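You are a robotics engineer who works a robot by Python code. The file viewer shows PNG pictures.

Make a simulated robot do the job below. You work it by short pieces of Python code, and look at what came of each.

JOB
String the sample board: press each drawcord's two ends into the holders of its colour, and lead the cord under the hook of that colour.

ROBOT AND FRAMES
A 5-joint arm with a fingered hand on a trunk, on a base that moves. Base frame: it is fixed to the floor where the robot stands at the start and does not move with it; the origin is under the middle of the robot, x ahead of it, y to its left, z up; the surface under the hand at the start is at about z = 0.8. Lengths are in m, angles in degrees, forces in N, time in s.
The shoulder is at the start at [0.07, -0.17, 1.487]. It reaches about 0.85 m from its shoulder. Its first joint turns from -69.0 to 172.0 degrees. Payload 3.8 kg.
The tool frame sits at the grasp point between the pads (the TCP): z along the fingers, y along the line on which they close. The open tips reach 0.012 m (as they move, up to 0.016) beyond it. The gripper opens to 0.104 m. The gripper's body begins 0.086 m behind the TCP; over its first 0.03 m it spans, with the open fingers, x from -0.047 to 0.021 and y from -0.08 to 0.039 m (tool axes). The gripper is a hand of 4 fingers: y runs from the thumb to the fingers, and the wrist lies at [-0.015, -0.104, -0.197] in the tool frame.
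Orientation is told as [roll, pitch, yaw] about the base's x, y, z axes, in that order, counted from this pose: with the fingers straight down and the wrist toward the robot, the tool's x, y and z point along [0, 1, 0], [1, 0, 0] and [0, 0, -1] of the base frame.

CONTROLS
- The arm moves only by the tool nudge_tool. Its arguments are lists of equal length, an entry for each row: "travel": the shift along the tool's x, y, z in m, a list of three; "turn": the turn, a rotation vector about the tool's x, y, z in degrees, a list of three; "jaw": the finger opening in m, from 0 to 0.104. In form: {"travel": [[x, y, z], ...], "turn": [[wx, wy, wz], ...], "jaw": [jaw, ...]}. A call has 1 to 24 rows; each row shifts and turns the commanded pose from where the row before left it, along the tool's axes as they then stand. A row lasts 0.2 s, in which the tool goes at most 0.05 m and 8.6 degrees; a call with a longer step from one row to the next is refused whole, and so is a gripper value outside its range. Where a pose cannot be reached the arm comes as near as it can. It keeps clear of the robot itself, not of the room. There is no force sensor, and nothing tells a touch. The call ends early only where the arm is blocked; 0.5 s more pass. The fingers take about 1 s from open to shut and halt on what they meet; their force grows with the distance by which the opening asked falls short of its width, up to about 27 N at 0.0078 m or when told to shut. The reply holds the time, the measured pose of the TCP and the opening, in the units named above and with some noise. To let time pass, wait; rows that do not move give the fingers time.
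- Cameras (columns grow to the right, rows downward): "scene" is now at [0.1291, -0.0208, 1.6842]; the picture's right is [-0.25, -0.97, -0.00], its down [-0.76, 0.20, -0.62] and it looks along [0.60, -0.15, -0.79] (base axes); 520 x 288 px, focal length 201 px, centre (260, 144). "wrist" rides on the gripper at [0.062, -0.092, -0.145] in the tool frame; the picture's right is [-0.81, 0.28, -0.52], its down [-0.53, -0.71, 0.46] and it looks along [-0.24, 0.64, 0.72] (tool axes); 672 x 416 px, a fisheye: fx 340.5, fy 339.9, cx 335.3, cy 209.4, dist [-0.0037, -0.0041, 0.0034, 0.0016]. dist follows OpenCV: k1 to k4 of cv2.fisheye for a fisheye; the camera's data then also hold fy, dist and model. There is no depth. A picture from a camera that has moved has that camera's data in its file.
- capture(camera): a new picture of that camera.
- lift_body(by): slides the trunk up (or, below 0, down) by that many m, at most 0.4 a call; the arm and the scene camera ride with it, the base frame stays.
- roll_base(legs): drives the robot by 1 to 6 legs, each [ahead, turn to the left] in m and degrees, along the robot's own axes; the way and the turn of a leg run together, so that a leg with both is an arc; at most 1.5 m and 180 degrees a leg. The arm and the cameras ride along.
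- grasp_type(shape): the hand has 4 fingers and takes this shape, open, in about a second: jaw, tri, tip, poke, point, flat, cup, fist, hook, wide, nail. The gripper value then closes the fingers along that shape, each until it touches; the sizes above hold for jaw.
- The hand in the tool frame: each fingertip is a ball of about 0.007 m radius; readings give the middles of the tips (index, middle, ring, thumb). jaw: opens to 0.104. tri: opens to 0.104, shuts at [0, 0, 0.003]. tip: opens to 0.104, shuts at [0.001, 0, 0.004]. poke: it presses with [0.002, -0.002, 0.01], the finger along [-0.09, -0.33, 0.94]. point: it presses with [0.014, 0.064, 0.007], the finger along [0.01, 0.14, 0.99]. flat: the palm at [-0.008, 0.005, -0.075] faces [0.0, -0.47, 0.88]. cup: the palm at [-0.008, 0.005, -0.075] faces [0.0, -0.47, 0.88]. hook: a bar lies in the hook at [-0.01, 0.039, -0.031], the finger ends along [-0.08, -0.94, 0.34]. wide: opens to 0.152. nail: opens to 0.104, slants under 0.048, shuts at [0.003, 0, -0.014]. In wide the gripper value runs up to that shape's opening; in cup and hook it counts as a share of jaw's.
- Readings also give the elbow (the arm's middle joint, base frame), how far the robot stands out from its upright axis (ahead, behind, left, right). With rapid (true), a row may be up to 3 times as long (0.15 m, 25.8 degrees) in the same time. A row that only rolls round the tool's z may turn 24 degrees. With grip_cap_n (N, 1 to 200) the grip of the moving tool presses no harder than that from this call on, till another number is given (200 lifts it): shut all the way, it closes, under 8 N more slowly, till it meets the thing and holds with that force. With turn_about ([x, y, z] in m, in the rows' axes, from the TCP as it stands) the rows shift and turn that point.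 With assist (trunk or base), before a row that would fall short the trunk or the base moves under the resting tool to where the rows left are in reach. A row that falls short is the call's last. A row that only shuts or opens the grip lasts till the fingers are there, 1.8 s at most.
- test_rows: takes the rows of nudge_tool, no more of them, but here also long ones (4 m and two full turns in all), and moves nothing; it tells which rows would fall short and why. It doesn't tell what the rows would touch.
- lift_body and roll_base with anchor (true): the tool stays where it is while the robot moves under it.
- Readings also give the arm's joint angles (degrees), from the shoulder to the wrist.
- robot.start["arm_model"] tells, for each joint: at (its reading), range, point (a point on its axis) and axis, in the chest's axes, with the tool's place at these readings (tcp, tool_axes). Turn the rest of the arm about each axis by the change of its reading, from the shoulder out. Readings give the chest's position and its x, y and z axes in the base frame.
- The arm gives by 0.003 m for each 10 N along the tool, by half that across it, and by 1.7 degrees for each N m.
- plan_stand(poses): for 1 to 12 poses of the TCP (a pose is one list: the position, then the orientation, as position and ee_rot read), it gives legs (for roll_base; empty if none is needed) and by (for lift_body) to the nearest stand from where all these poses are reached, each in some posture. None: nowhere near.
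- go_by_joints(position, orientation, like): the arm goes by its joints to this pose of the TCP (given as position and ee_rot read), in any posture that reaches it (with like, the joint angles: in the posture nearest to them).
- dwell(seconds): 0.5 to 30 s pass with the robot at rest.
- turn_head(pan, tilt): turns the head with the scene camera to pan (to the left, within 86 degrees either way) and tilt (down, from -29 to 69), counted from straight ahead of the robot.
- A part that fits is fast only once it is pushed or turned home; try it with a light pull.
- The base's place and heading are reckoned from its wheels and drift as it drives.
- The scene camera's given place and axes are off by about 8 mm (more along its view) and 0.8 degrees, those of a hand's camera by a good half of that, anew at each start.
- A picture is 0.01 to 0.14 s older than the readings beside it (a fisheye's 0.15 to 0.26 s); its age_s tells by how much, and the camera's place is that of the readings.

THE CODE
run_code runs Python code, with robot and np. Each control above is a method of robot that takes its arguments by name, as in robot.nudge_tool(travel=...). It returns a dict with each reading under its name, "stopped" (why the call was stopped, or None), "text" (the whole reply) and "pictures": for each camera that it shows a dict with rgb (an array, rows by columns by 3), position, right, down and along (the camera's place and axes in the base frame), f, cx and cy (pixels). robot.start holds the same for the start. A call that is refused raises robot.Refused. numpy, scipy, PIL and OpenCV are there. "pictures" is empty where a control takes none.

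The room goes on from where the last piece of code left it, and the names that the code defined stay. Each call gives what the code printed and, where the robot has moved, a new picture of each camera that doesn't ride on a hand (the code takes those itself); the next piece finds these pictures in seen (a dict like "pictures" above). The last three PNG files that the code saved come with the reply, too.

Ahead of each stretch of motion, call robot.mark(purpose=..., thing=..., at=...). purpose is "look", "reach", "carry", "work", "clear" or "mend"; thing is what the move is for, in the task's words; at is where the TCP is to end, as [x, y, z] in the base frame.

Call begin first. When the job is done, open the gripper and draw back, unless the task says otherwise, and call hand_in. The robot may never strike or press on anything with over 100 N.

Request:
begin()

```text
The code runs in /workdir/runs/start0.
clock: 0.0
position: [0.2884, -0.4747, 0.9807]
ee_rot: [0.0, -0.1, -0.1]
gripper_width: 0.1035
shape: jaw
fingertips: [[0.0065, 0.0578, 0.0028], [-0.0113, 0.0598, 0.0041], [-0.0283, 0.0584, 0.0], [0.0006, -0.0581, 0.0017]]
joint angles: [-53.0, 73.3, 0.0, 97.3, 0.0, -7.3, 73.3]
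elbow: [0.0097, -0.494, 1.4042]
trunk travel left (down, up): [-0.939, 0.001]
robot x, y, heading: [0.0014, 0.0006, 0.2]
stands out: [0.364, 0.272, 0.309, 0.568]
chest position: [0.0001, 0.0006, 1.4874]
chest axes: [[1.0, 0.0, 0.0], [0.0, 1.0, 0.0003], [0.0, -0.0003, 1.0]]
head pan, tilt: [-14.4, 51.9]
at 0 s; pictures: scene
```

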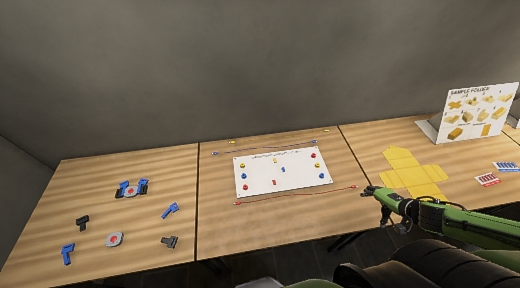

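```python
import numpy as np, cv2
from PIL import Image
print({k:(v if k not in('pictures',) else list(v)) for k,v in robot.start.items()})
p=robot.start['pictures']['scene']
print({k:v for k,v in p.items() if k!='rgb'})
im=Image.fromarray(p['rgb'])
im.crop((190,110,390,230)).resize((1400,840),Image.BICUBIC).save('a.png')
r=robot.capture(camera='wrist')
print(r.keys())
w=r['pictures']['wrist']
print({k:v for k,v in w.items() if k!='rgb'})
Image.fromarray(w['rgb']).save('w.png')
```

```text
{'stopped': None, 'text': 'clock: 0.0\nposition: [0.2884, -0.4747, 0.9807]\nee_rot: [0.0, -0.1, -0.1]\ngripper_width: 0.1035\nshape: jaw\nfingertips: [[0.0065, 0.0578, 0.0028], [-0.0113, 0.0598, 0.0041], [-0.0283, 0.0584, 0.0], [0.0006, -0.0581, 0.0017]]\njoint angles: [-53.0, 73.3, 0.0, 97.3, 0.0, -7.3, 73.3]\nelbow: [0.0097, -0.494, 1.4042]\ntrunk travel left (down, up): [-0.939, 0.001]\nrobot x, y, heading: [0.0014, 0.0006, 0.2]\nstands out: [0.364, 0.272, 0.309, 0.568]\nchest position: [0.0001, 0.0006, 1.4874]\nchest axes: [[1.0, 0.0, 0.0], [0.0, 1.0, 0.0003], [0.0, -0.0003, 1.0]]\nhead pan, tilt: [-14.4, 51.9]', 'clock': 0.0, 'position': [0.2884, -0.4747, 0.9807], 'ee_rot': [0.0, -0.1, -0.1], 'gripper_width': 0.1035, 'shape': 'jaw', 'fingertips': [[0.0065, 0.0578, 0.0028], [-0.0113, 0.0598, 0.0041], [-0.0283, 0.0584, 0.0], [0.0006, -0.0581, 0.0017]], 'joint angles': [-53.0, 73.3, 0.0, 97.3, 0.0, -7.3, 73.3], 'elbow': [0.0097, -0.494, 1.4042], 'trunk travel left (down, up)': [-0.939, 0.001], 'robot x, y, heading': [0.0014, 0.0006, 0.2], 'stands out': [0.364, 0.272, 0.309, 0.568], 'chest position': [0.0001, 0.0006, 1.4874], 'chest axes': [[1.0, 0.0, 0.0], [0.0, 1.0, 0.0003], [0.0, -0.0003, 1.0]], 'head pan, tilt': [-14.4, 51.9], 'pictures': ['scene', 'wrist'], 'arm_model': {'at': [-53.0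, 73.33, 0.0, 97.27, 0.0, -7.28, 73.33], 'range': [[-66.0, 170.0], [-23.0, 147.0], [0.0, 0.0], [2.0, 144.0], [0.0, 0.0], [-115.0, 115.0], [-172.0, 172.0]], 'point': [[0.07, -0.1, 0.0001], [0.07, -0.1691, 0.0001], [0.0467, -0.2667, -0.0174], [0.0101, -0.4944, -0.0821], [0.0624, -0.5116, -0.16], [0.183, -0.4883, -0.3085], [0.2161, -0.4883, -0.3524]], 'axis': [[0.0, -1.0, 0.0003], [-0.6018, 0.0002, 0.7986], [0.0, 0.0, 0.0], [0.7651, -0.2867, 0.5766], [0.0, 0.0, 0.0], [0.7651, -0.2867, 0.5766], [0.6018, -0.0003, -0.7986]], 'slides': [False, False, False, False, False, False, False], 'tcp': [0.2875, -0.4733, -0.5058], 'tool_axes': [[0.0, 1.0, -0.0004], [1.0, 0.0, 0.0], [0.0, -0.0004, -1.0]]}}
{'position': array([ 0.1291, -0.0208,  1.6842]), 'right': array([-2.488e-01, -9.686e-01, -3.000e-04]), 'down': array([-0.7622,  0.196 , -0.617 ]), 'along': array([ 0.5976, -0.1533, -0.787 ]), 'f': 200.9, 'cx': 260.0, 'cy': 144.0, 'age_s': 0.026}
dict_keys(['stopped', 'text', 'taken', 'pictures'])
{'position': array([ 0.1948, -0.4114,  1.1252]), 'right': array([ 0.2762, -0.8104,  0.5166]), 'down': array([-0.7132, -0.5332, -0.4552]), 'along': array([ 0.6443, -0.2428, -0.7252]), 'f': 340.5, 'cx': 335.3, 'cy': 209.4, 'fy': 339.9, 'dist': array([-0.0037, -0.0041,  0.0034,  0.0016]), 'model': 'fisheye', 'age_s': 0.187}
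at 0 s; pictures: a.png, w.png
```

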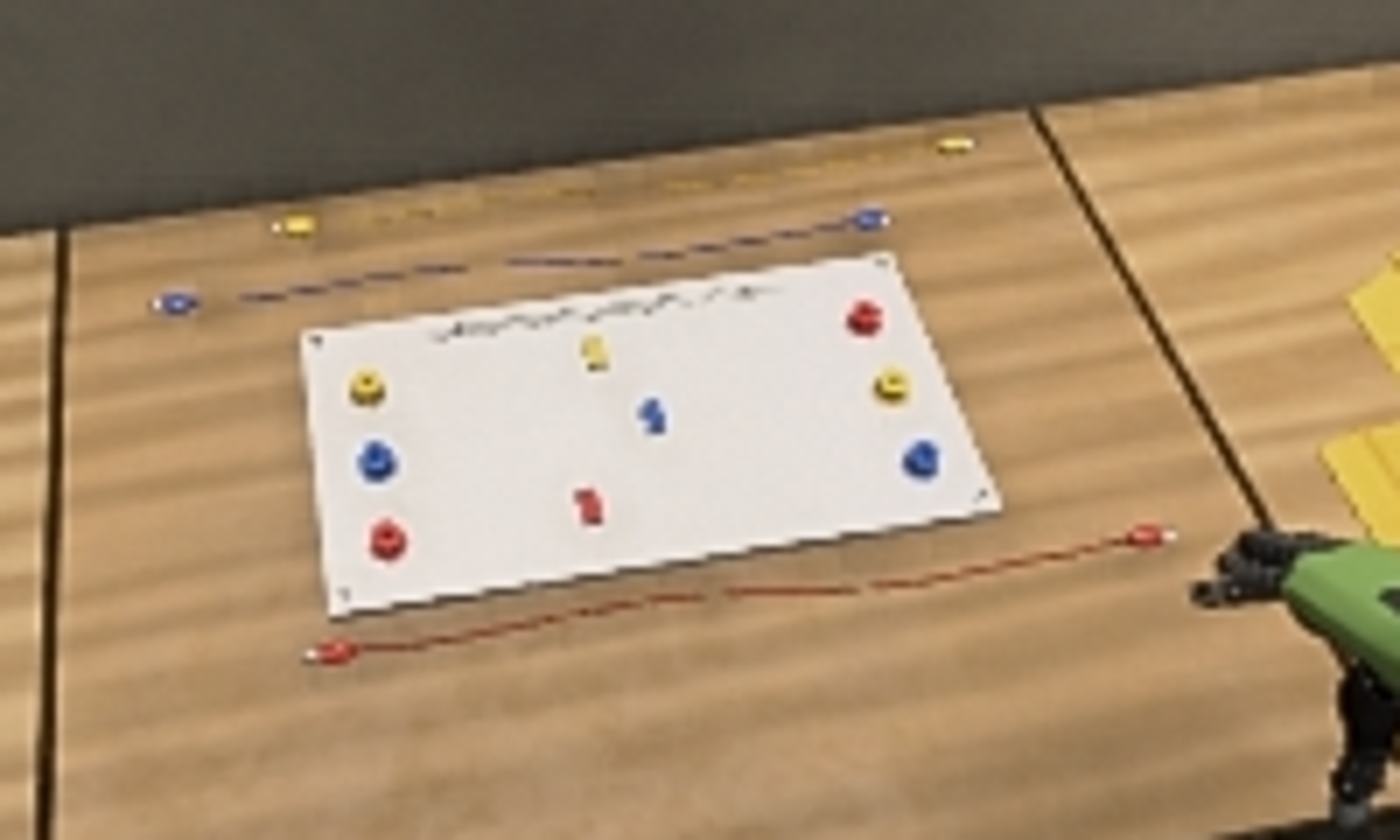

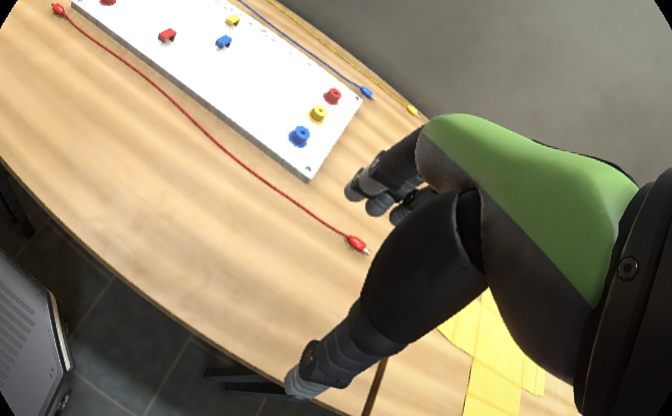

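```python
def ray(p,u,v):
    x=(u-p['cx'])/p['f']; y=(v-p['cy'])/p.get('fy',p['f'])
    if p.get('model')=='fisheye':
        td=np.hypot(x,y); k=p['dist']; t=td
        for _ in range(10):
            t=td/(1+k[0]*t**2+k[1]*t**4+k[2]*t**6+k[3]*t**8)
        s=np.sin(t)/max(td,1e-9); d=np.array([x*s,y*s,np.cos(t)])
    else: d=np.array([x,y,1.])
    d=d[0]*np.array(p['right'])+d[1]*np.array(p['down'])+d[2]*np.array(p['along'])
    return d/np.linalg.norm(d)
def hit(p,u,v,z):
    d=ray(p,u,v); o=np.array(p['position']); return o+d*(z-o[2])/d[2]
def proj(p,X):
    d=np.array(X)-p['position']; x,y,z=d@p['right'],d@p['down'],d@p['along']
    if p.get('model')=='fisheye':
        r=np.hypot(x,y); t=np.arctan2(r,z); k=p['dist']; td=t*(1+k[0]*t**2+k[1]*t**4+k[2]*t**6+k[3]*t**8)
        return np.array([p['cx']+p['f']*td*x/r,p['cy']+p['fy']*td*y/r])
    return np.array([p['cx']+p['f']*x/z,p['cy']+p['f']*y/z])
def tri(obs):
    A=np.zeros((3,3));b=np.zeros(3)
    for p,u,v in obs:
        d=ray(p,u,v);M=np.eye(3)-np.outer(d,d);A+=M;b+=M@p['position']
    X=np.linalg.solve(A,b)
    return X,[np.round(proj(p,X)-[u,v],1) for p,u,v in obs]
def crop(p,box,s,name):
    im=Image.fromarray(p['rgb']).crop(box); im.resize((im.width*s,im.height*s),Image.BICUBIC).save(name)
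np.set_printoptions(precision=4,suppress=True,linewidth=150)
S0=p;W0=w
crop(w,(140,0,440,140),5,'a.png')
crop(w,(270,70,430,270),6,'b.png')
pts=dict(yL=(366,387),bL=(377,460),rL=(387,540),rR=(864,317),yR=(891,384),bR=(921,458),hy=(595,352),hb=(652,415),hr=(588,507),
 rpL=(335,653),rpR=(1146,537),bpL=(178,303),bpR=(868,219),ypL=(298,225),ypR=(953,145),c1=(302,332),c2=(891,254),c3=(1001,508),c4=(331,612))
sp={k:(190+(u+.5)/7-.5,110+(v+.5)/7-.5) for k,(u,v) in pts.items()}
for k in sp: print(k,hit(S0,*sp[k],0.8))
for k,uv in dict(rR=(332,95),yR=(318,113),bR=(300,135),hy=(233,20),hb=(224,41),hr=(167,35),rpR=(357,243),rpL=(58,10),bpR=(367,92),ypR=(411,109),c3=(309,176),c2=(362,97)).items():
    print(k,tri([(S0,*sp[k]),(W0,*uv)]))
```

```text
yL [ 0.6911 -0.0681  0.8   ]
bL [ 0.6292 -0.0637  0.8   ]
rL [ 0.5666 -0.058   0.8   ]
rR [ 0.658 -0.45   0.8  ]
yR [ 0.597  -0.4448  0.8   ]
bR [ 0.5342 -0.4395  0.8   ]
hy [ 0.6786 -0.241   0.8   ]
hb [ 0.6157 -0.2651  0.8   ]
hr [ 0.5563 -0.1985  0.8   ]
rpL [ 0.4966 -0.009   0.8   ]
rpR [ 0.4392 -0.5625  0.8   ]
bpL [0.8022 0.0577 0.8   ]
bpR [ 0.7469 -0.4924  0.8   ]
ypL [ 0.8555 -0.0449  0.8   ]
ypR [ 0.8035 -0.5947  0.8   ]
c1 [ 0.7515 -0.0305  0.8   ]
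c2 [ 0.7092 -0.4955  0.8   ]
c3 [ 0.4841 -0.4764  0.8   ]
c4 [ 0.5249 -0.0115  0.8   ]
rR (array([ 0.6355, -0.4331,  0.8407]), [array([ 0.4, -0.4]), array([-1.8,  0.1])])
yR (array([ 0.5786, -0.4295,  0.8388]), [array([ 0.5, -0.5]), array([-2.3,  0.3])])
bR (array([ 0.5192, -0.4249,  0.8379]), [array([ 0.4, -0.6]), array([-2.6,  0.5])])
hy (array([ 0.6544, -0.2328,  0.8441]), [array([ 0.4, -0.6]), array([-2.2,  0.6])])
hb (array([ 0.5954, -0.256 ,  0.842 ]), [array([ 0.3, -0.6]), array([-2.1,  0.6])])
hr (array([ 0.5396, -0.1924,  0.841 ]), [array([ 0.3, -0.7]), array([-2.3,  0.9])])
rpR (array([ 0.4304, -0.5481,  0.8288]), [array([ 0.5, -0.4]), array([-2.4,  0.1])])
rpL (array([ 0.4885, -0.0099,  0.8237]), [array([ 0.1, -0.4]), array([-1. ,  0.6])])
bpR (array([ 0.73  , -0.4824,  0.828 ]), [array([ 0.6, -0.5]), array([-2.5, -0. ])])
ypR (array([ 0.7809, -0.5774,  0.8313]), [array([ 0.4, -0.3]), array([-1.3, -0.2])])
c3 (array([ 0.4714, -0.4606,  0.8354]), [array([ 0.3, -0.4]), array([-2. ,  0.4])])
c2 (array([ 0.6839, -0.4765,  0.8411]), [array([ 0.4, -0.3]), array([-1.7,  0. ])])
at 0 s; pictures: a.png, b.png
```

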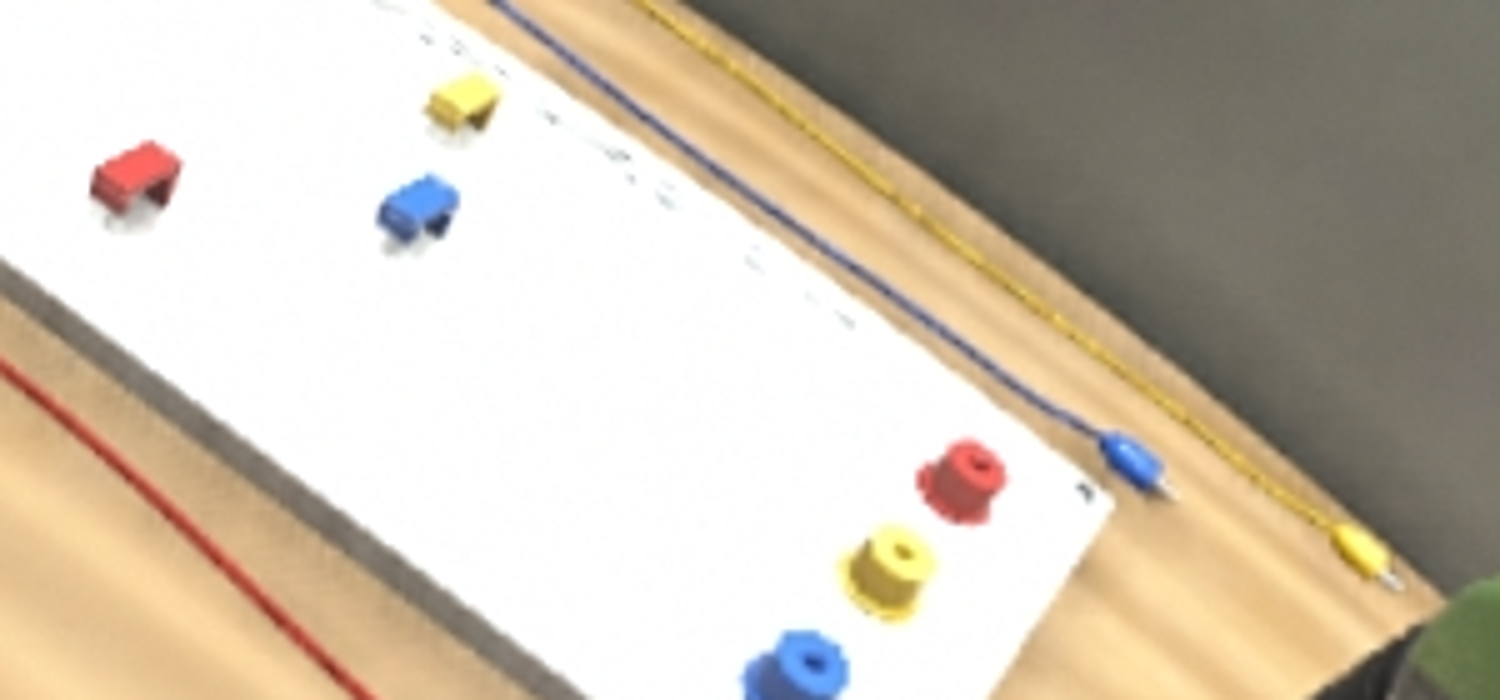

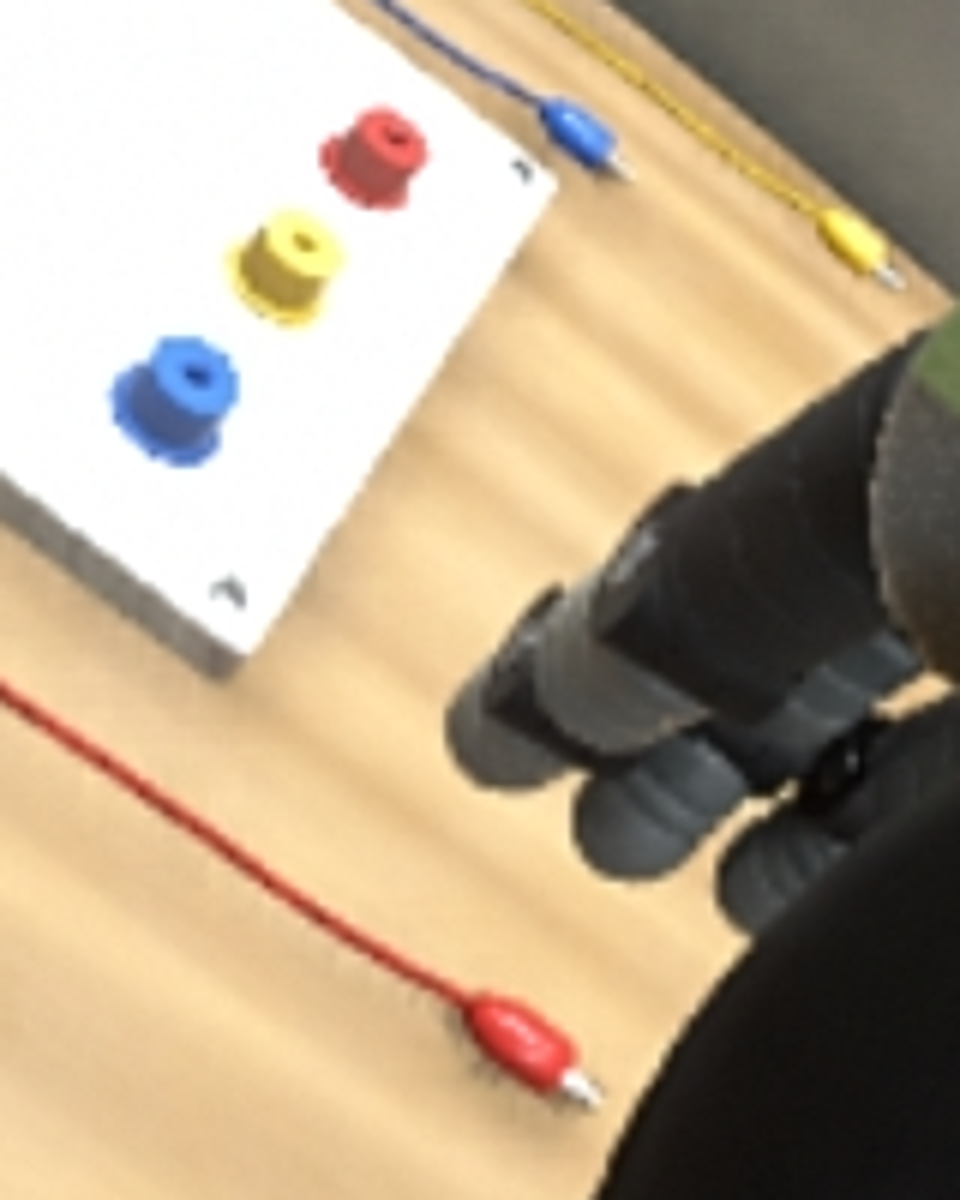

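```python
from scipy.spatial.transform import Rotation as Rot
from scipy.optimize import least_squares
AM=robot.start['arm_model']
JI=[0,1,3,5,6]
q0=np.array(AM['at'])[JI]; PT=np.array(AM['point'])[JI]; AX=np.array(AM['axis'])[JI]; AX/=np.linalg.norm(AX,axis=1)[:,None]
RNG=np.array(AM['range'])[JI]
T0=np.array(AM['tcp']); R00=Rot.from_matrix(np.array(AM['tool_axes']).T).as_matrix()
RB=np.array([[0,1,0],[1,0,0],[0,0,-1.]]).T
def rod(a,t):
    K=np.array([[0,-a[2],a[1]],[a[2],0,-a[0]],[-a[1],a[0],0]]); return np.eye(3)+np.sin(t)*K+(1-np.cos(t))*K@K
def Rz(d): return rod([0,0,1],np.radians(d))
def Rx(d): return rod([1,0,0],np.radians(d))
def Ry(d): return rod([0,1,0],np.radians(d))
def e2R(e): return Rot.from_euler('xyz',e,degrees=True).as_matrix()@RB
def R2e(R): return Rot.from_matrix(R@RB.T).as_euler('xyz',degrees=True)
def fk(q,st=(0,0,0,1.4874),full=False):
    R=np.eye(3);t=np.zeros(3);P=[]
    for i in range(5):
        P.append(R@PT[i]+t)
        Ri=rod(AX[i],np.radians(q[i]-q0[i])); t=R@(PT[i]-Ri@PT[i])+t; R=R@Ri
    B=Rz(st[2]);o=np.array([st[0],st[1],st[3]])
    if full: return B@(R@T0+t)+o,B@R@R00,[B@x+o for x in P]
    return B@(R@T0+t)+o,B@R@R00
print(fk(q0))
for nm,uv in dict(f1=(197,262),f2=(330,235),b1=(199,143),b2=(337,125)).items(): print(nm,hit(S0,*uv,0.825))
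def rv(R): return Rot.from_matrix(R).as_rotvec()
# for a pick: which tilt is reachable for given stand
def solve_pick(P,yaw,st,seeds):
    out=[]
    for s in seeds:
        def f(x):
            p,R=fk(x,st); y=Rz(yaw)@np.array([1,0,0.])
            return np.r_[(p-P)*10,R[:,1]-y]
        r=least_squares(f,s,bounds=(RNG[:,0],RNG[:,1]),x_scale=50)
        if r.cost<1e-7:
            p,R=fk(r.x,st); z=Rz(-yaw)@R[:,2]; roll=np.degrees(np.arctan2(z[1],-z[2]))
            if not any(abs(roll-o[0])<1 for o in out): out.append((round(roll,1),np.round(r.x)))
    return out
seeds=[q0,[0,20,80,-40,0],[20,0,60,-40,-40],[-30,60,90,0,100]]
PL=dict(rL=[.4885,-.01,.828],rR=[.43,-.548,.828],bL=[.78,.055,.828],bR=[.73,-.482,.828],yL=[.83,-.045,.828],yR=[.781,-.577,.828])
for h in (1.48,1.35,1.2):
  for st in [(0,0,0,h),(0.15,0,0,h),(0.15,0,-30,h),(0.15,0,30,h)]:
    print(st)
    for k,P in PL.items(): print('   ',k,solve_pick(np.array(P),-5,st,seeds))
```

```text
(array([ 0.2875, -0.4733,  0.9816]), array([[ 0.    ,  1.    ,  0.    ],
       [ 1.    ,  0.    , -0.0004],
       [-0.0004,  0.    , -1.    ]]))
f1 [0.2995 0.1777 0.825 ]
f2 [ 0.2626 -0.3446  0.825 ]
b1 [0.8711 0.1325 0.825 ]
b2 [ 0.8062 -0.6611  0.825 ]
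(0, 0, 0, 1.48)
    rL [(np.float64(16.0), array([  5., -11.,  61., -28.,   8.]))]
    rR [(np.float64(-29.3), array([ 11.,  29.,  35., -10.,  -1.]))]
    bL []
    bR []
    yL []
    yR []
(0.15, 0, 0, 1.48)
    rL [(np.float64(14.2), array([-20., -15.,  85., -27.,  -1.]))]
    rR [(np.float64(-23.9), array([-20.,  37.,  61.,  -9.,  20.]))]
    bL []
    bR []
    yL []
    yR []
(0.15, 0, -30, 1.48)
    rL []
    rR [(np.float64(-35.6), array([  8.,  13.,  53., -13., -33.]))]
    bL []
    bR []
    yL []
    yR []
(0.15, 0, 30, 1.48)
    rL [(np.float64(29.5), array([-31.,   6.,  87., -10.,  50.]))]
    rR [(np.float64(-3.9), array([-28.,  38.,   9.,  42.,  59.]))]
    bL [(np.float64(16.6), array([ 21.,  10.,  38., -21.,  40.]))]
    bR []
    yL []
    yR []
(0, 0, 0, 1.35)
    rL [(np.float64(18.7), array([ -1., -15.,  95., -55.,   6.]))]
    rR [(np.float64(-34.4), array([ -7.,  40.,  80., -41.,  10.]))]
    bL []
    bR []
    yL []
    yR []
(0.15, 0, 0, 1.35)
    rL []
    rR [(np.float64(-13.7), array([-47.,  67.,  90., -16.,  62.]))]
    bL [(np.float64(23.1), array([ 27., -15.,  53., -41.,  15.]))]
    bR [(np.float64(-27.3), array([ 23.,  25.,  55., -41.,  -7.]))]
    yL [(np.float64(13.1), array([ 38.,  -7.,  40., -40.,  12.]))]
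    yR []
(0.15, 0, -30, 1.35)
    rL []
    rR [(np.float64(-38.1), array([ -1.,  17.,  90., -40., -30.]))]
    bL []
    bR []
    yL []
    yR []
(0.15, 0, 30, 1.35)
    rL [(np.float64(31.6), array([-42.,  11., 119., -30.,  57.]))]
    rR []
    bL [(np.float64(13.5), array([ 12.,  12.,  80., -55.,  41.]))]
    bR [(np.float64(-37.1), array([-20.,  55.,  67., -42.,  44.]))]
    yL [(np.float64(0.1), array([ 17.,  21.,  71., -58.,  34.]))]
    yR []
(0, 0, 0, 1.2)
    rL [(np.float64(23.7), array([  4., -19., 119., -83.,   7.]))]
    rR [(np.float64(-46.1), array([-13.,  56., 106., -65.,  17.])), (np.float64(11.4), array([-51., 101.,  77.,  19., 112.]))]
    bL []
    bR []
    yL []
    yR []
(0.15, 0, 0, 1.2)
    rL []
    rR [(np.float64(45.3), array([-47.,  79.,  54.,  67., 113.]))]
    bL [(np.float64(27.2), array([ 27., -19.,  83., -69.,  17.]))]
    bR [(np.float64(-34.0), array([ 22.,  31.,  84., -68.,  -9.]))]
    yL [(np.float64(14.8), array([ 37.,  -9.,  73., -71.,  13.]))]
    yR [(np.float64(-37.7), array([ 39.,  33.,  52., -50., -19.]))]
(0.15, 0, -30, 1.2)
    rL []
    rR [(np.float64(-44.0), array([  0.,  23., 116., -65., -29.]))]
    bL []
    bR [(np.float64(-15.7), array([ 50.,  -3.,  50., -60., -28.]))]
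    yL []
    yR []
(0.15, 0, 30, 1.2)
    rL [(np.float64(95.3), array([-47.,  22., 107.,  36., 108.]))]
    rR []
    bL [(np.float64(9.2), array([ 19.,  14., 103., -86.,  38.]))]
    bR [(np.float64(-60.6), array([-35.,  74.,  92., -75.,  50.]))]
    yL [(np.float64(-5.8), array([ 23.,  24.,  93., -87.,  29.]))]
    yR [(np.float64(-59.4), array([-21.,  69.,  65., -52.,  37.]))]
at 0 s; pictures: none, as the robot has not moved
```

```python
g=(255*(S0['rgb']/255.)**0.6).astype(np.uint8)
Image.fromarray(g).crop((100,170,520,288)).resize((1680,472),Image.BICUBIC).save('a.png')
g=(255*(W0['rgb']/255.)**0.6).astype(np.uint8)
Image.fromarray(g).crop((0,140,400,416)).resize((1200,828),Image.BICUBIC).save('b.png')
for z in (0.2,0.3,0.4):
    print(z,hit(W0,72,365,z),hit(W0,50,297,z),hit(W0,0,248,z),hit(S0,236,284,z),hit(S0,268,277,z))
for k,ph in dict(rL=40,rR=-40,bL=40,bR=-40,yL=40,yR=-40).items():
    e=R2e(Rz(-5)@Rx(ph)@RB)
    r=robot.plan_stand(poses=[list(PL[k])+list(e)])
    print(k,r['text'])
```

```text
0.2 [ 0.1272 -0.2385  0.2   ] [ 0.2397 -0.0973  0.2   ] [0.251  0.1114 0.2   ] [0.2464 0.0999 0.2   ] [ 0.2323 -0.0979  0.2   ]
0.3 [ 0.1345 -0.2572  0.3   ] [ 0.2349 -0.1312  0.3   ] [0.2449 0.0549 0.3   ] [0.2385 0.0918 0.3   ] [ 0.2253 -0.0927  0.3   ]
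0.4 [ 0.1418 -0.2759  0.4   ] [ 0.23   -0.1652  0.4   ] [ 0.2389 -0.0016  0.4   ] [0.2306 0.0837 0.4   ] [ 0.2184 -0.0875  0.4   ]
rL legs: [[-0.075, 0.0], [0.0, 30.0]]
by: -0.4
rR legs: [[0.0, -15.0]]
by: -0.3
bL legs: [[0.0, -33.7], [0.2704, 0.0], [0.0, 63.7]]
by: -0.4
bR legs: [[0.0, -45.0], [0.1061, 0.0], [0.0, 60.0]]
by: -0.4
yL legs: [[0.0, -53.1], [0.375, 0.0], [0.0, 83.1]]
by: -0.3
yR legs: [[0.0, -76.0], [0.3092, 0.0], [0.0, 106.0]]
by: -0.5
at 0 s; pictures: scene, a.png, b.png
```

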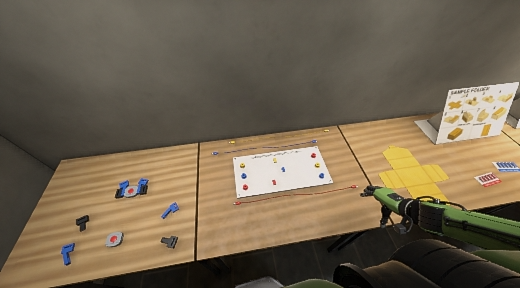

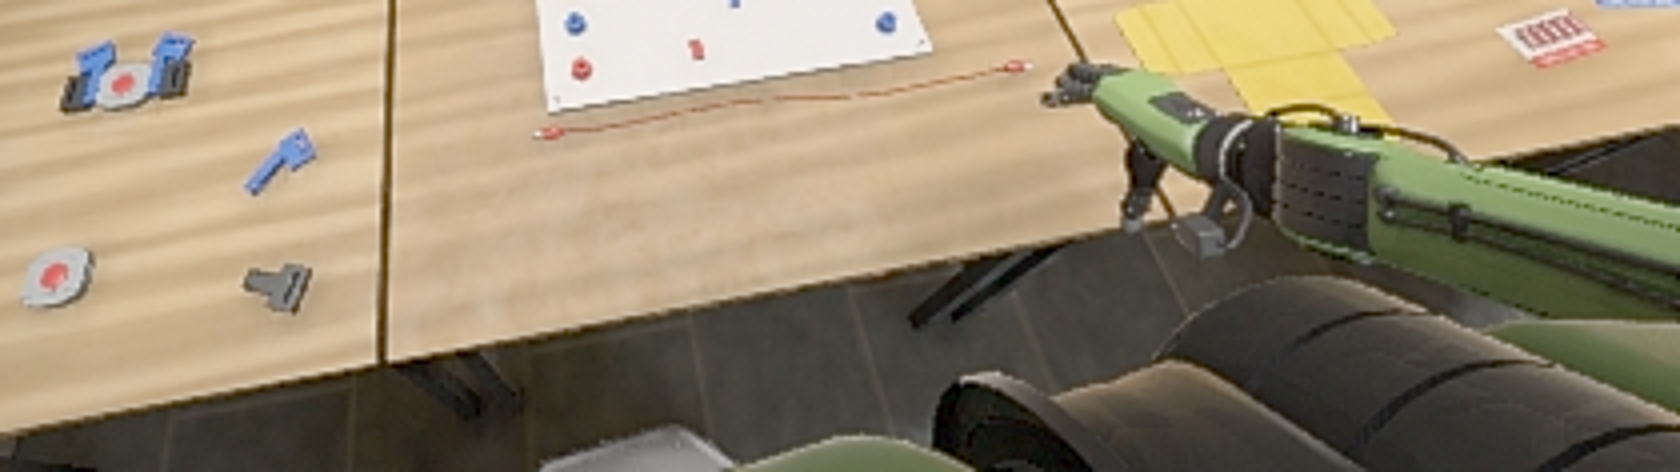

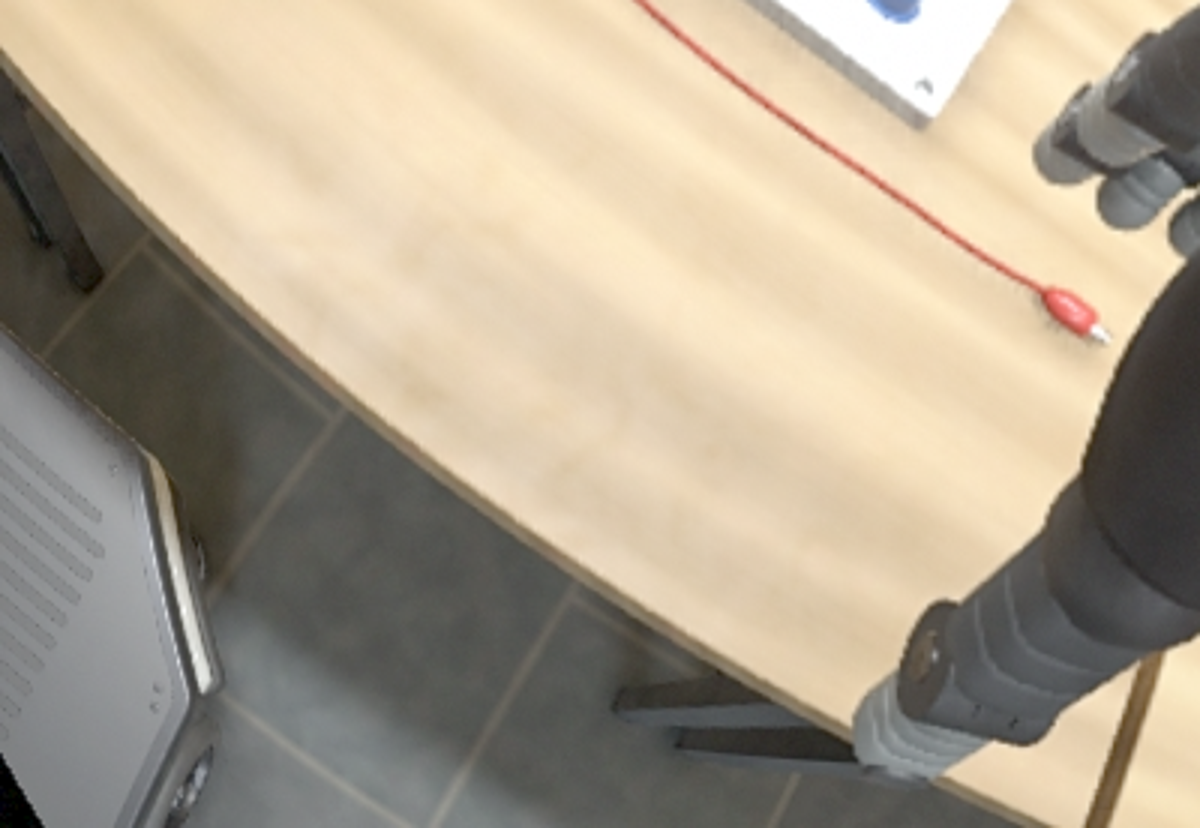

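```python
print('legs',hit(W0,206,375,0),hit(W0,30,234,0),hit(W0,226,388,0),hit(W0,14,220,0))
print('legs',hit(S0,328,250,0),hit(S0,218,274,0),hit(S0,338,249,0),hit(S0,229,272,0))
def stand_of(r,st=(0,0,0)):
    x,y,h=st
    for a,t in r['legs']:
        x+=a*np.cos(np.radians(h));y+=a*np.sin(np.radians(h));h+=t
    return np.round([x,y,h,1.487+r['by']],3)
for x in (0.7,0.8,0.9,1.0,1.1):
  for z in (0.85,):
    r=robot.plan_stand(poses=[[x,-0.2,z,0,0,0]])
    print(x,z,r['text'].replace('\n',' '), stand_of(r) if r.get('legs') is not None else None)
# best tilt per stand
import itertools
def pickphi(P,st,sg):
    o=solve_pick(np.array(P),-5,st,[[0,20,80,-40,0]])
    return max([sg*a for a,_ in o]) if o else -99
for k,sg in (('yL',1),('bL',1),('yR',-1),('bR',-1)):
    res=[]
    for x,y,hd,h in itertools.product((0.05,0.1,0.15),(-0.45,-0.3,-0.15,0),(-15,0,15,30,45),(1.1,1.2,1.3)):
        ph=pickphi(PL[k],(x,y,hd,h),sg)
        if 30<ph<55: res.append((x,y,hd,h,float(ph)))
    print(k,res)
```

```text
legs [ 0.3093 -0.5862  0.    ] [0.371  0.1623 0.    ] [ 0.2992 -0.6624  0.    ] [0.37   0.2485 0.    ]
legs [ 0.2975 -0.5926  0.    ] [0.3512 0.2291 0.    ] [ 0.2849 -0.6688  0.    ] [0.3437 0.1519 0.    ]
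0.7 0.85 legs: [[0.0, -90.0], [-0.075, 0.0], [0.0, 105.0]] by: -0.3 [-0.     0.075 15.     1.187]
0.8 0.85 legs: [[0.0, -33.7], [0.2704, 0.0], [0.0, 63.7]] by: -0.1 [ 0.225 -0.15  30.     1.387]
0.9 0.85 legs: [[0.0, -45.0], [0.3182, 0.0], [0.0, 75.0]] by: -0.3 [ 0.225 -0.225 30.     1.187]
1.0 0.85 legs: [[0.0, -45.0], [0.3182, 0.0], [0.0, 75.0]] by: -0.5 [ 0.225 -0.225 30.     0.987]
1.1 0.85 legs: None by: None None
yL [(0.05, -0.45, 45, 1.1, 36.6), (0.1, -0.45, 30, 1.1, 48.4), (0.1, -0.45, 45, 1.1, 39.8), (0.1, -0.45, 45, 1.2, 41.2), (0.1, -0.3, 15, 1.1, 37.8), (0.1, -0.3, 15, 1.2, 35.9), (0.1, -0.3, 30, 1.1, 30.3), (0.1, -0.3, 30, 1.2, 30.4), (0.1, -0.3, 30, 1.3, 30.5), (0.15, -0.45, 30, 1.1, 54.7), (0.15, -0.45, 30, 1.2, 52.4), (0.15, -0.45, 45, 1.1, 45.8), (0.15, -0.45, 45, 1.2, 47.4), (0.15, -0.45, 45, 1.3, 48.8), (0.15, -0.3, 15, 1.1, 42.4), (0.15, -0.3, 15, 1.2, 39.9), (0.15, -0.3, 15, 1.3, 37.2), (0.15, -0.3, 30, 1.1, 34.1), (0.15, -0.3, 30, 1.2, 33.9), (0.15, -0.3, 30, 1.3, 33.7), (0.15, -0.15, 0, 1.1, 32.2)]
bL [(0.05, -0.3, 30, 1.1, 42.6), (0.05, -0.3, 30, 1.2, 41.7), (0.05, -0.3, 45, 1.1, 32.1), (0.05, -0.3, 45, 1.2, 33.7), (0.05, -0.15, 15, 1.1, 32.7), (0.05, -0.15, 15, 1.2, 31.5), (0.1, -0.3, 15, 1.2, 48.8), (0.1, -0.3, 30, 1.1, 48.0), (0.1, -0.3, 30, 1.2, 46.4), (0.1, -0.3, 45, 1.1, 36.8), (0.1, -0.3, 45, 1.2, 38.9), (0.1, -0.3, 45, 1.3, 41.2), (0.1, -0.15, 15, 1.1, 36.7), (0.1, -0.15, 15, 1.2, 34.8), (0.1, -0.15, 15, 1.3, 32.7), (0.15, -0.3, 30, 1.1, 53.8), (0.15, -0.3, 30, 1.2, 51.1), (0.15, -0.3, 30, 1.3, 48.9), (0.15, -0.3, 45, 1.1, 43.9), (0.15, -0.3, 45, 1.2, 46.2), (0.15, -0.3, 45, 1.3, 48.4), (0.15, -0.15, 15, 1.1, 40.8), (0.15, -0.15, 15, 1.2, 37.9), (0.15, -0.15, 15, 1.3, 35.2), (0.15, -0.15, 30, 1.1, 31.1), (0.15, -0.15, 30, 1.2, 31.2), (0.15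, -0.15, 30, 1.3, 31.3)]
yR [(0.05, -0.45, 45, 1.1, 37.1), (0.05, -0.45, 45, 1.2, 32.2), (0.05, -0.3, 30, 1.1, 35.8), (0.05, -0.3, 30, 1.2, 31.4), (0.05, -0.3, 45, 1.2, 49.9), (0.05, -0.3, 45, 1.3, 38.6), (0.05, -0.15, 15, 1.1, 33.2), (0.05, -0.15, 30, 1.1, 51.4), (0.05, -0.15, 30, 1.2, 43.8), (0.05, -0.15, 30, 1.3, 35.0), (0.05, -0.15, 45, 1.3, 45.8), (0.05, 0, 15, 1.1, 39.3), (0.1, -0.45, 45, 1.1, 40.7), (0.1, -0.45, 45, 1.2, 34.6), (0.1, -0.3, 30, 1.1, 40.5), (0.1, -0.3, 30, 1.2, 34.6), (0.1, -0.3, 45, 1.2, 54.3), (0.1, -0.3, 45, 1.3, 41.3), (0.1, -0.15, 15, 1.1, 38.7), (0.1, -0.15, 15, 1.2, 34.3), (0.1, -0.15, 30, 1.2, 48.6), (0.1, -0.15, 30, 1.3, 38.5), (0.1, -0.15, 45, 1.3, 50.1), (0.1, 0, 0, 1.1, 34.7), (0.1, 0, 15, 1.1, 49.8), (0.1, 0, 15, 1.2, 43.5), (0.1, 0, 30, 1.2, 54.9), (0.15, -0.45, 45, 1.2, 36.0), (0.15, -0.3, 30, 1.1, 44.5), (0.15, -0.3, 30, 1.2, 37.1), (0.15, -0.3, 45, 1.3, 42.7), (0.15, -0.15, 15, 1.1, 43.7), (0.15, -0.15, 15, 1.2, 37.6), (0.15, -0.15, 15, 1.3, 31.0), (0.15, -0.15, 30, 1.2, 52.6), (0.15, -0.15, 30, 1.3, 40.3), (0.15, -0.15, 45, 1.3, 52.2), (0.15, 0, 0, 1.1, 41.4), (0.15, 0, 0, 1.2, 37.7), (0.15, 0, 15, 1.2, 48.1), (0.15, 0, 15, 1.3, 40.3), (0.15, 0, 30, 1.3, 46.4), (0.15, 0, 45, 1.3, 50.6)]
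bR [(0.05, -0.3, 45, 1.1, 50.3), (0.05, -0.3, 45, 1.2, 42.3), (0.05, -0.3, 45, 1.3, 32.1), (0.05, -0.15, 30, 1.1, 47.8), (0.05, -0.15, 30, 1.2, 40.5), (0.05, -0.15, 30, 1.3, 31.9), (0.05, -0.15, 45, 1.3, 45.6), (0.05, 0, 15, 1.1, 43.7), (0.05, 0, 15, 1.2, 38.5), (0.05, 0, 15, 1.3, 32.3), (0.05, 0, 30, 1.2, 52.1), (0.05, 0, 30, 1.3, 41.3), (0.05, 0, 45, 1.3, 50.9), (0.1, -0.3, 45, 1.2, 44.4), (0.1, -0.3, 45, 1.3, 32.6), (0.1, -0.15, 15, 1.1, 32.5), (0.1, -0.15, 30, 1.1, 53.0), (0.1, -0.15, 30, 1.2, 43.6), (0.1, -0.15, 30, 1.3, 33.2), (0.1, -0.15, 45, 1.3, 47.3), (0.1, 0, 0, 1.1, 33.6), (0.1, 0, 0, 1.2, 30.8), (0.1, 0, 15, 1.1, 49.2), (0.1, 0, 15, 1.2, 42.2), (0.1, 0, 15, 1.3, 35.0), (0.1, 0, 30, 1.3, 43.3), (0.1, 0, 45, 1.3, 53.0), (0.15, -0.3, 45, 1.2, 45.2), (0.15, -0.3, 45, 1.3, 31.7), (0.15, -0.15, 15, 1.1, 35.9), (0.15, -0.15, 15, 1.2, 30.3), (0.15, -0.15, 30, 1.2, 46.0), (0.15, -0.15, 30, 1.3, 33.5), (0.15, -0.15, 45, 1.3, 47.6), (0.15, 0, 0, 1.1, 38.1), (0.15, 0, 0, 1.2, 34.0), (0.15, 0, 15, 1.1, 54.4), (0.15, 0, 15, 1.2, 45.2), (0.15, 0, 15, 1.3, 36.5), (0.15, 0, 30, 1.3, 43.6), (0.15, 0, 45, 1.3, 52.9)]
at 0 s; pictures: scene
```

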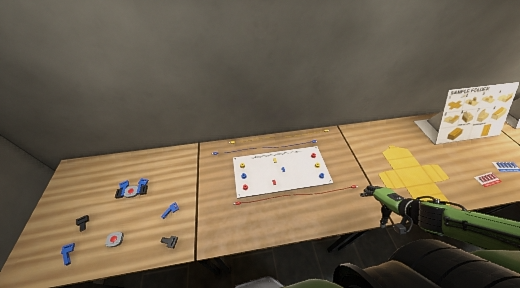

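```python
robot.mark(purpose='reach',thing='drawcord end (pinch shape)',at=[0.288,-0.475,0.981])
r=robot.grasp_type(shape='tip'); print(r['text'])
def cap(c='wrist'):
    r=robot.capture(camera=c); return r['pictures'][c]
W1=cap(); Image.fromarray(W1['rgb']).resize((1344,832),Image.BICUBIC).save('w.png')
print(robot.capture(camera='wrist')['text'])
```

```text
clock: 0.9
position: [0.2883, -0.4747, 0.9807]
ee_rot: [0.0, -0.1, -0.1]
gripper_width: 0.1029
shape: tip
fingertips: [[0.0007, 0.0577, 0.0036], [-0.0091, -0.0041, -0.0424], [-0.0253, -0.0073, -0.0502], [0.0006, -0.0581, 0.0017]]
joint angles: [-53.0, 73.3, 0.0, 97.3, 0.0, -7.3, 73.3]
elbow: [0.0097, -0.494, 1.4042]
trunk travel left (down, up): [-0.939, 0.001]
robot x, y, heading: [0.0014, 0.0006, 0.2]
stands out: [0.354, 0.272, 0.309, 0.568]
chest position: [0.0, 0.0006, 1.4874]
chest axes: [[1.0, 0.0, 0.0], [0.0, 1.0, 0.0003], [0.0, -0.0003, 1.0]]
head pan, tilt: [-14.4, 51.9]
taken
at 1 s; pictures: scene, w.png
```

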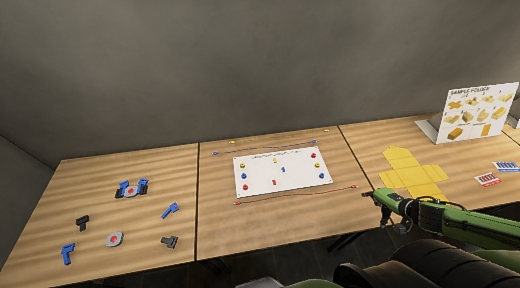

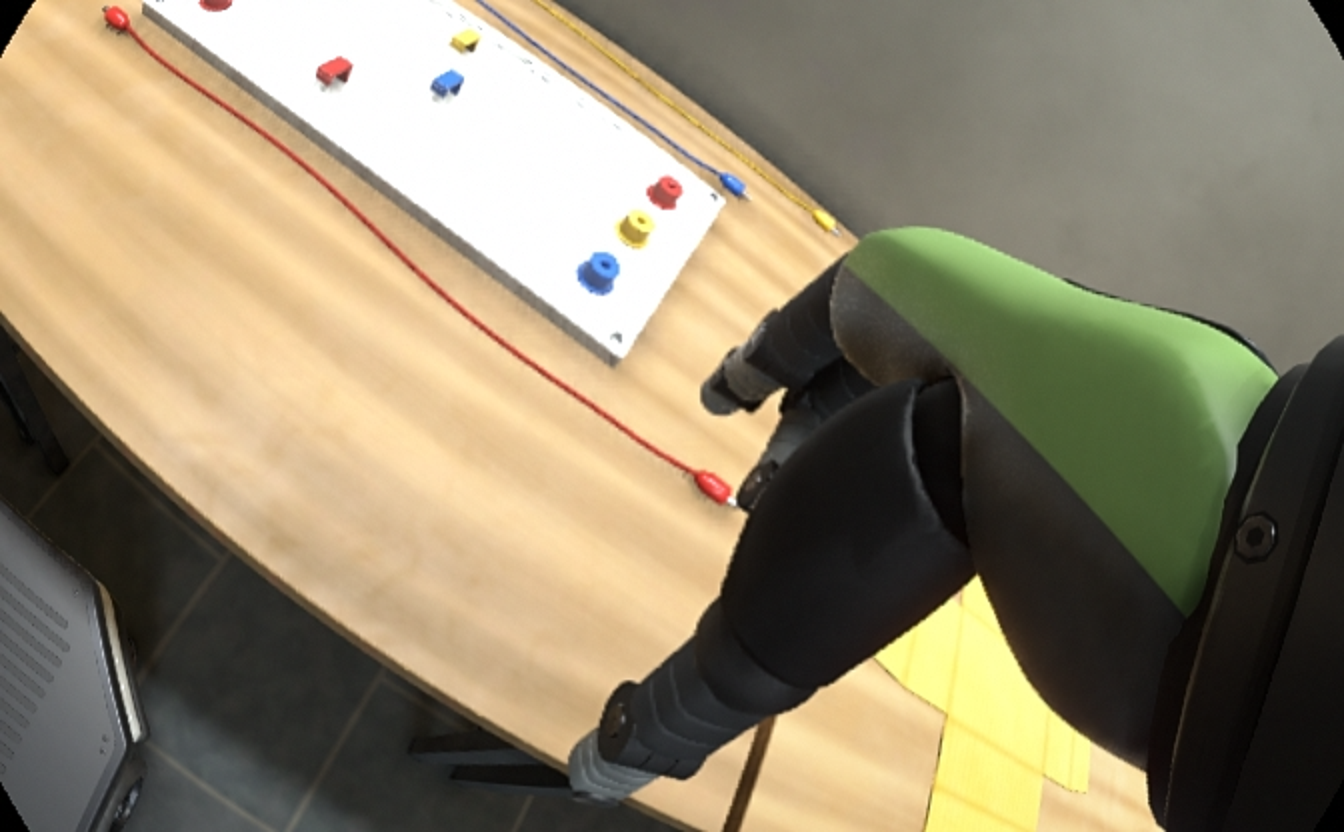

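```python
def ik6(P,R,st,seed=(0,20,80,-40,0),h0=1.25,hb=(1.0,1.487)):
    def f(x):
        p,Rr=fk(x[:5],(st[0],st[1],st[2],x[5])); return np.r_[(p-P)*5,rv(Rr@R.T)]
    r=least_squares(f,np.r_[seed,h0],bounds=(np.r_[RNG[:,0],hb[0]],np.r_[RNG[:,1],hb[1]]),x_scale=[50]*5+[.3])
    return r.x,np.sqrt(2*r.cost)
def ik_axis(P,a_tool,a_base,st,seed=(0,20,80,-40,0)):
    def f(x):
        p,Rr=fk(x,st); return np.r_[(p-P)*5,Rr@a_tool-a_base]
    r=least_squares(f,seed,bounds=(RNG[:,0],RNG[:,1]),x_scale=50)
    return r.x,np.sqrt(2*r.cost)
SG=dict(rL=1,bL=1,yL=1,rR=-1,bR=-1,yR=-1)
for xy in [(0.1,-0.3),(0.1,-0.25),(0.12,-0.33),(0.08,-0.35)]:
  print('STAND',xy)
  for k in PL:
    s=k+': '
    for hd in (0,10,20,25,30,35,40,50,60):
        ph=[]
        for h in (1.1,1.2,1.3,1.4):
            q,e=ik_axis(np.array(PL[k]),np.array([0,1,0.]),Rz(-5)@[1,0,0.],(*xy,hd,h))
            if e<1e-3:
                z=Rz(5)@fk(q,(*xy,hd,h))[1][:,2]; ph.append('%d'%(SG[k]*np.degrees(np.arctan2(z[1],-z[2]))))
            else: ph.append('-')
        s+=' %d:'%hd+'/'.join(ph)
    print(s)
```

```text
STAND (0.1, -0.3)
rL:  0:-/-/-/- 10:-/-/-/- 20:-/-/-/- 25:-/-/-/- 30:-/-/-/49 35:-/-/52/52 40:-/-/57/58 50:79/86/-/- 60:-/-/-/-
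rR:  0:-/-/7/4 10:-/-/2/0 20:-/-/-/-22 25:-/-/-/-44 30:-/-/-/-57 35:-/-/-/- 40:-/-/-/- 50:-/-/-/- 60:-/-/-/-
bL:  0:-/-/-/- 10:-/-/-/- 20:51/48/-/- 25:50/47/-/- 30:47/46/-/- 35:45/44/44/- 40:41/42/42/- 50:31/34/38/- 60:17/21/30/-
bR:  0:0/0/0/0 10:8/6/4/2 20:17/14/10/6 25:23/19/13/8 30:29/24/17/10 35:36/30/22/13 40:44/37/27/15 50:-/52/38/23 60:-/68/52/33
yL:  0:-/-/-/- 10:39/-/-/- 20:35/34/-/- 25:33/32/-/- 30:30/30/30/- 35:26/27/28/- 40:22/23/25/- 50:12/14/18/- 60:0/2/8/17
yR:  0:9/9/7/- 10:17/16/13/10 20:27/24/19/14 25:33/29/23/16 30:40/34/27/19 35:48/40/31/22 40:56/47/36/24 50:77/61/46/31 60:96/76/58/39
STAND (0.1, -0.25)
rL:  0:-/-/-/- 10:-/-/-/- 20:-/-/-/- 25:-/-/-/42 30:-/-/-/44 35:-/-/48/48 40:58/54/53/54 50:-/-/-/- 60:-/-/-/-
rR:  0:-/-/12/8 10:-/-/-/2 20:-/-/-/-30 25:-/-/-/-44 30:-/-/-/- 35:-/-/-/- 40:-/-/-/- 50:-/-/-/- 60:-/-/-/-
bL:  0:-/-/-/- 10:-/-/-/- 20:46/43/-/- 25:43/42/40/- 30:41/40/39/- 35:37/37/37/- 40:33/34/36/- 50:22/25/30/35 60:9/12/19/32
bR:  0:6/5/4/3 10:14/12/9/7 20:24/21/16/11 25:30/26/19/13 30:37/31/23/15 35:45/37/27/17 40:53/44/32/20 50:-/59/44/27 60:-/75/57/36
yL:  0:-/-/-/- 10:34/32/-/- 20:30/29/-/- 25:27/27/27/- 30:23/24/25/- 35:20/21/22/- 40:15/17/19/- 50:5/7/11/17 60:-7/-5/0/9
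yR:  0:14/13/12/- 10:23/21/17/13 20:33/29/24/18 25:40/34/27/20 30:47/39/31/23 35:55/45/35/25 40:64/52/40/28 50:85/67/50/34 60:101/80/61/40
STAND (0.12, -0.33)
rL:  0:-/-/-/- 10:-/-/-/- 20:-/-/-/- 25:-/-/-/- 30:-/-/-/- 35:-/-/-/55 40:-/-/59/61 50:74/76/89/- 60:-/-/-/-
rR:  0:-/-/3/1 10:-/-/-2/-3 20:-/-/-/-23 25:-/-/-/-44 30:-/-/-/-58 35:-/-/-/- 40:-/-/-/- 50:-/-/-/- 60:-/-/-/-
bL:  0:-/-/-/- 10:-/-/-/- 20:56/53/-/- 25:55/52/-/- 30:54/51/-/- 35:52/50/49/- 40:49/49/49/- 50:39/43/47/- 60:25/30/45/-
bR:  0:-3/-3/-3/-3 10:4/3/1/0 20:13/11/7/2 25:19/15/10/4 30:25/20/14/6 35:-/26/18/9 40:-/33/23/11 50:-/47/34/18 60:-/64/48/29
yL:  0:-/-/-/- 10:43/-/-/- 20:40/39/-/- 25:38/37/-/- 30:35/35/34/- 35:32/32/33/- 40:27/29/30/- 50:17/19/24/- 60:5/7/13/23
yR:  0:7/6/5/4 10:15/13/10/8 20:25/21/17/12 25:31/26/20/14 30:37/32/24/17 35:45/38/28/19 40:54/44/33/22 50:74/59/45/29 60:-/75/57/38
STAND (0.08, -0.35)
rL:  0:-/-/-/- 10:-/-/-/- 20:-/-/-/- 25:-/-/-/- 30:-/-/-/54 35:-/-/-/57 40:-/-/62/63 50:85/91/-/- 60:-/-/-/-
rR:  0:-/-/1/0 10:-/-/0/-2 20:-/-/-/-11 25:-/-/-/-31 30:-/-/-/-54 35:-/-/-/- 40:-/-/-/- 50:-/-/-/- 60:-/-/-/-
bL:  0:-/-/-/- 10:-/-/-/- 20:54/-/-/- 25:53/-/-/- 30:52/50/-/- 35:50/49/-/- 40:47/47/-/- 50:38/40/44/- 60:25/29/38/-
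bR:  0:-5/-5/-5/-5 10:1/0/0/-2 20:10/8/4/1 25:15/12/8/3 30:21/17/12/6 35:27/23/16/8 40:35/29/21/11 50:-/43/32/19 60:-/60/46/29
yL:  0:-/-/-/- 10:-/-/-/- 20:38/-/-/- 25:37/-/-/- 30:34/34/-/- 35:31/32/-/- 40:28/29/-/- 50:19/20/24/- 60:8/10/15/-
yR:  0:4/3/3/- 10:11/10/8/- 20:20/18/14/10 25:26/22/17/12 30:32/27/21/15 35:39/33/26/17 40:46/39/30/21 50:66/54/41/28 60:87/69/53/36
at 1 s; pictures: none, as the robot has not moved
```

```python
LOG=[]
def keep(r):
    global last
    last=r; LOG.append({k:v for k,v in r.items() if k not in('pictures','text')}); return r
def show(r):
    print('t',r['clock'],'P',r['position'],'e',r['ee_rot'],'w',r['gripper_width'],'q',[r['joint angles'][i] for i in JI],'base',r['robot x, y, heading'],'h',r['chest position'][2],'stopped',r['stopped'])
robot.mark(purpose='reach',thing='yellow drawcord, left end (drive to the stand)',at=[0.533,-0.647,0.981])
r=keep(robot.roll_base(legs=[[0,90],[-0.336,0],[0,-70],[0.106,0]]))
print(r['text']); print(list(r['pictures']))
W2=cap(); Image.fromarray(W2['rgb']).resize((1344,832),Image.BICUBIC).save('w.png')
S2=cap('scene'); Image.fromarray(S2['rgb']).resize((1560,864),Image.BICUBIC).save('s.png')
```

```text
clock: 11.3
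position: [0.5132, -0.6594, 0.9808]
ee_rot: [0.0, 0.0, 18.8]
gripper_width: 0.1038
shape: tip
fingertips: [[-0.0002, 0.0574, 0.0024], [-0.0093, -0.004, -0.0476], [-0.0246, -0.0065, -0.0552], [-0.0002, -0.0594, 0.0017]]
joint angles: [-53.0, 73.4, 0.0, 97.3, 0.0, -7.2, 73.4]
elbow: [0.2602, -0.7692, 1.4055]
trunk travel left (down, up): [-0.939, 0.001]
robot x, y, heading: [0.0895, -0.3037, 18.6]
stands out: [0.354, 0.272, 0.309, 0.568]
chest position: [0.0876, -0.305, 1.4875]
chest axes: [[0.9464, 0.3231, 0.001], [-0.3231, 0.9464, 0.0003], [-0.0008, -0.0006, 1.0]]
head pan, tilt: [-14.4, 51.9]
[]
at 11 s; pictures: scene, w.png, s.png
```

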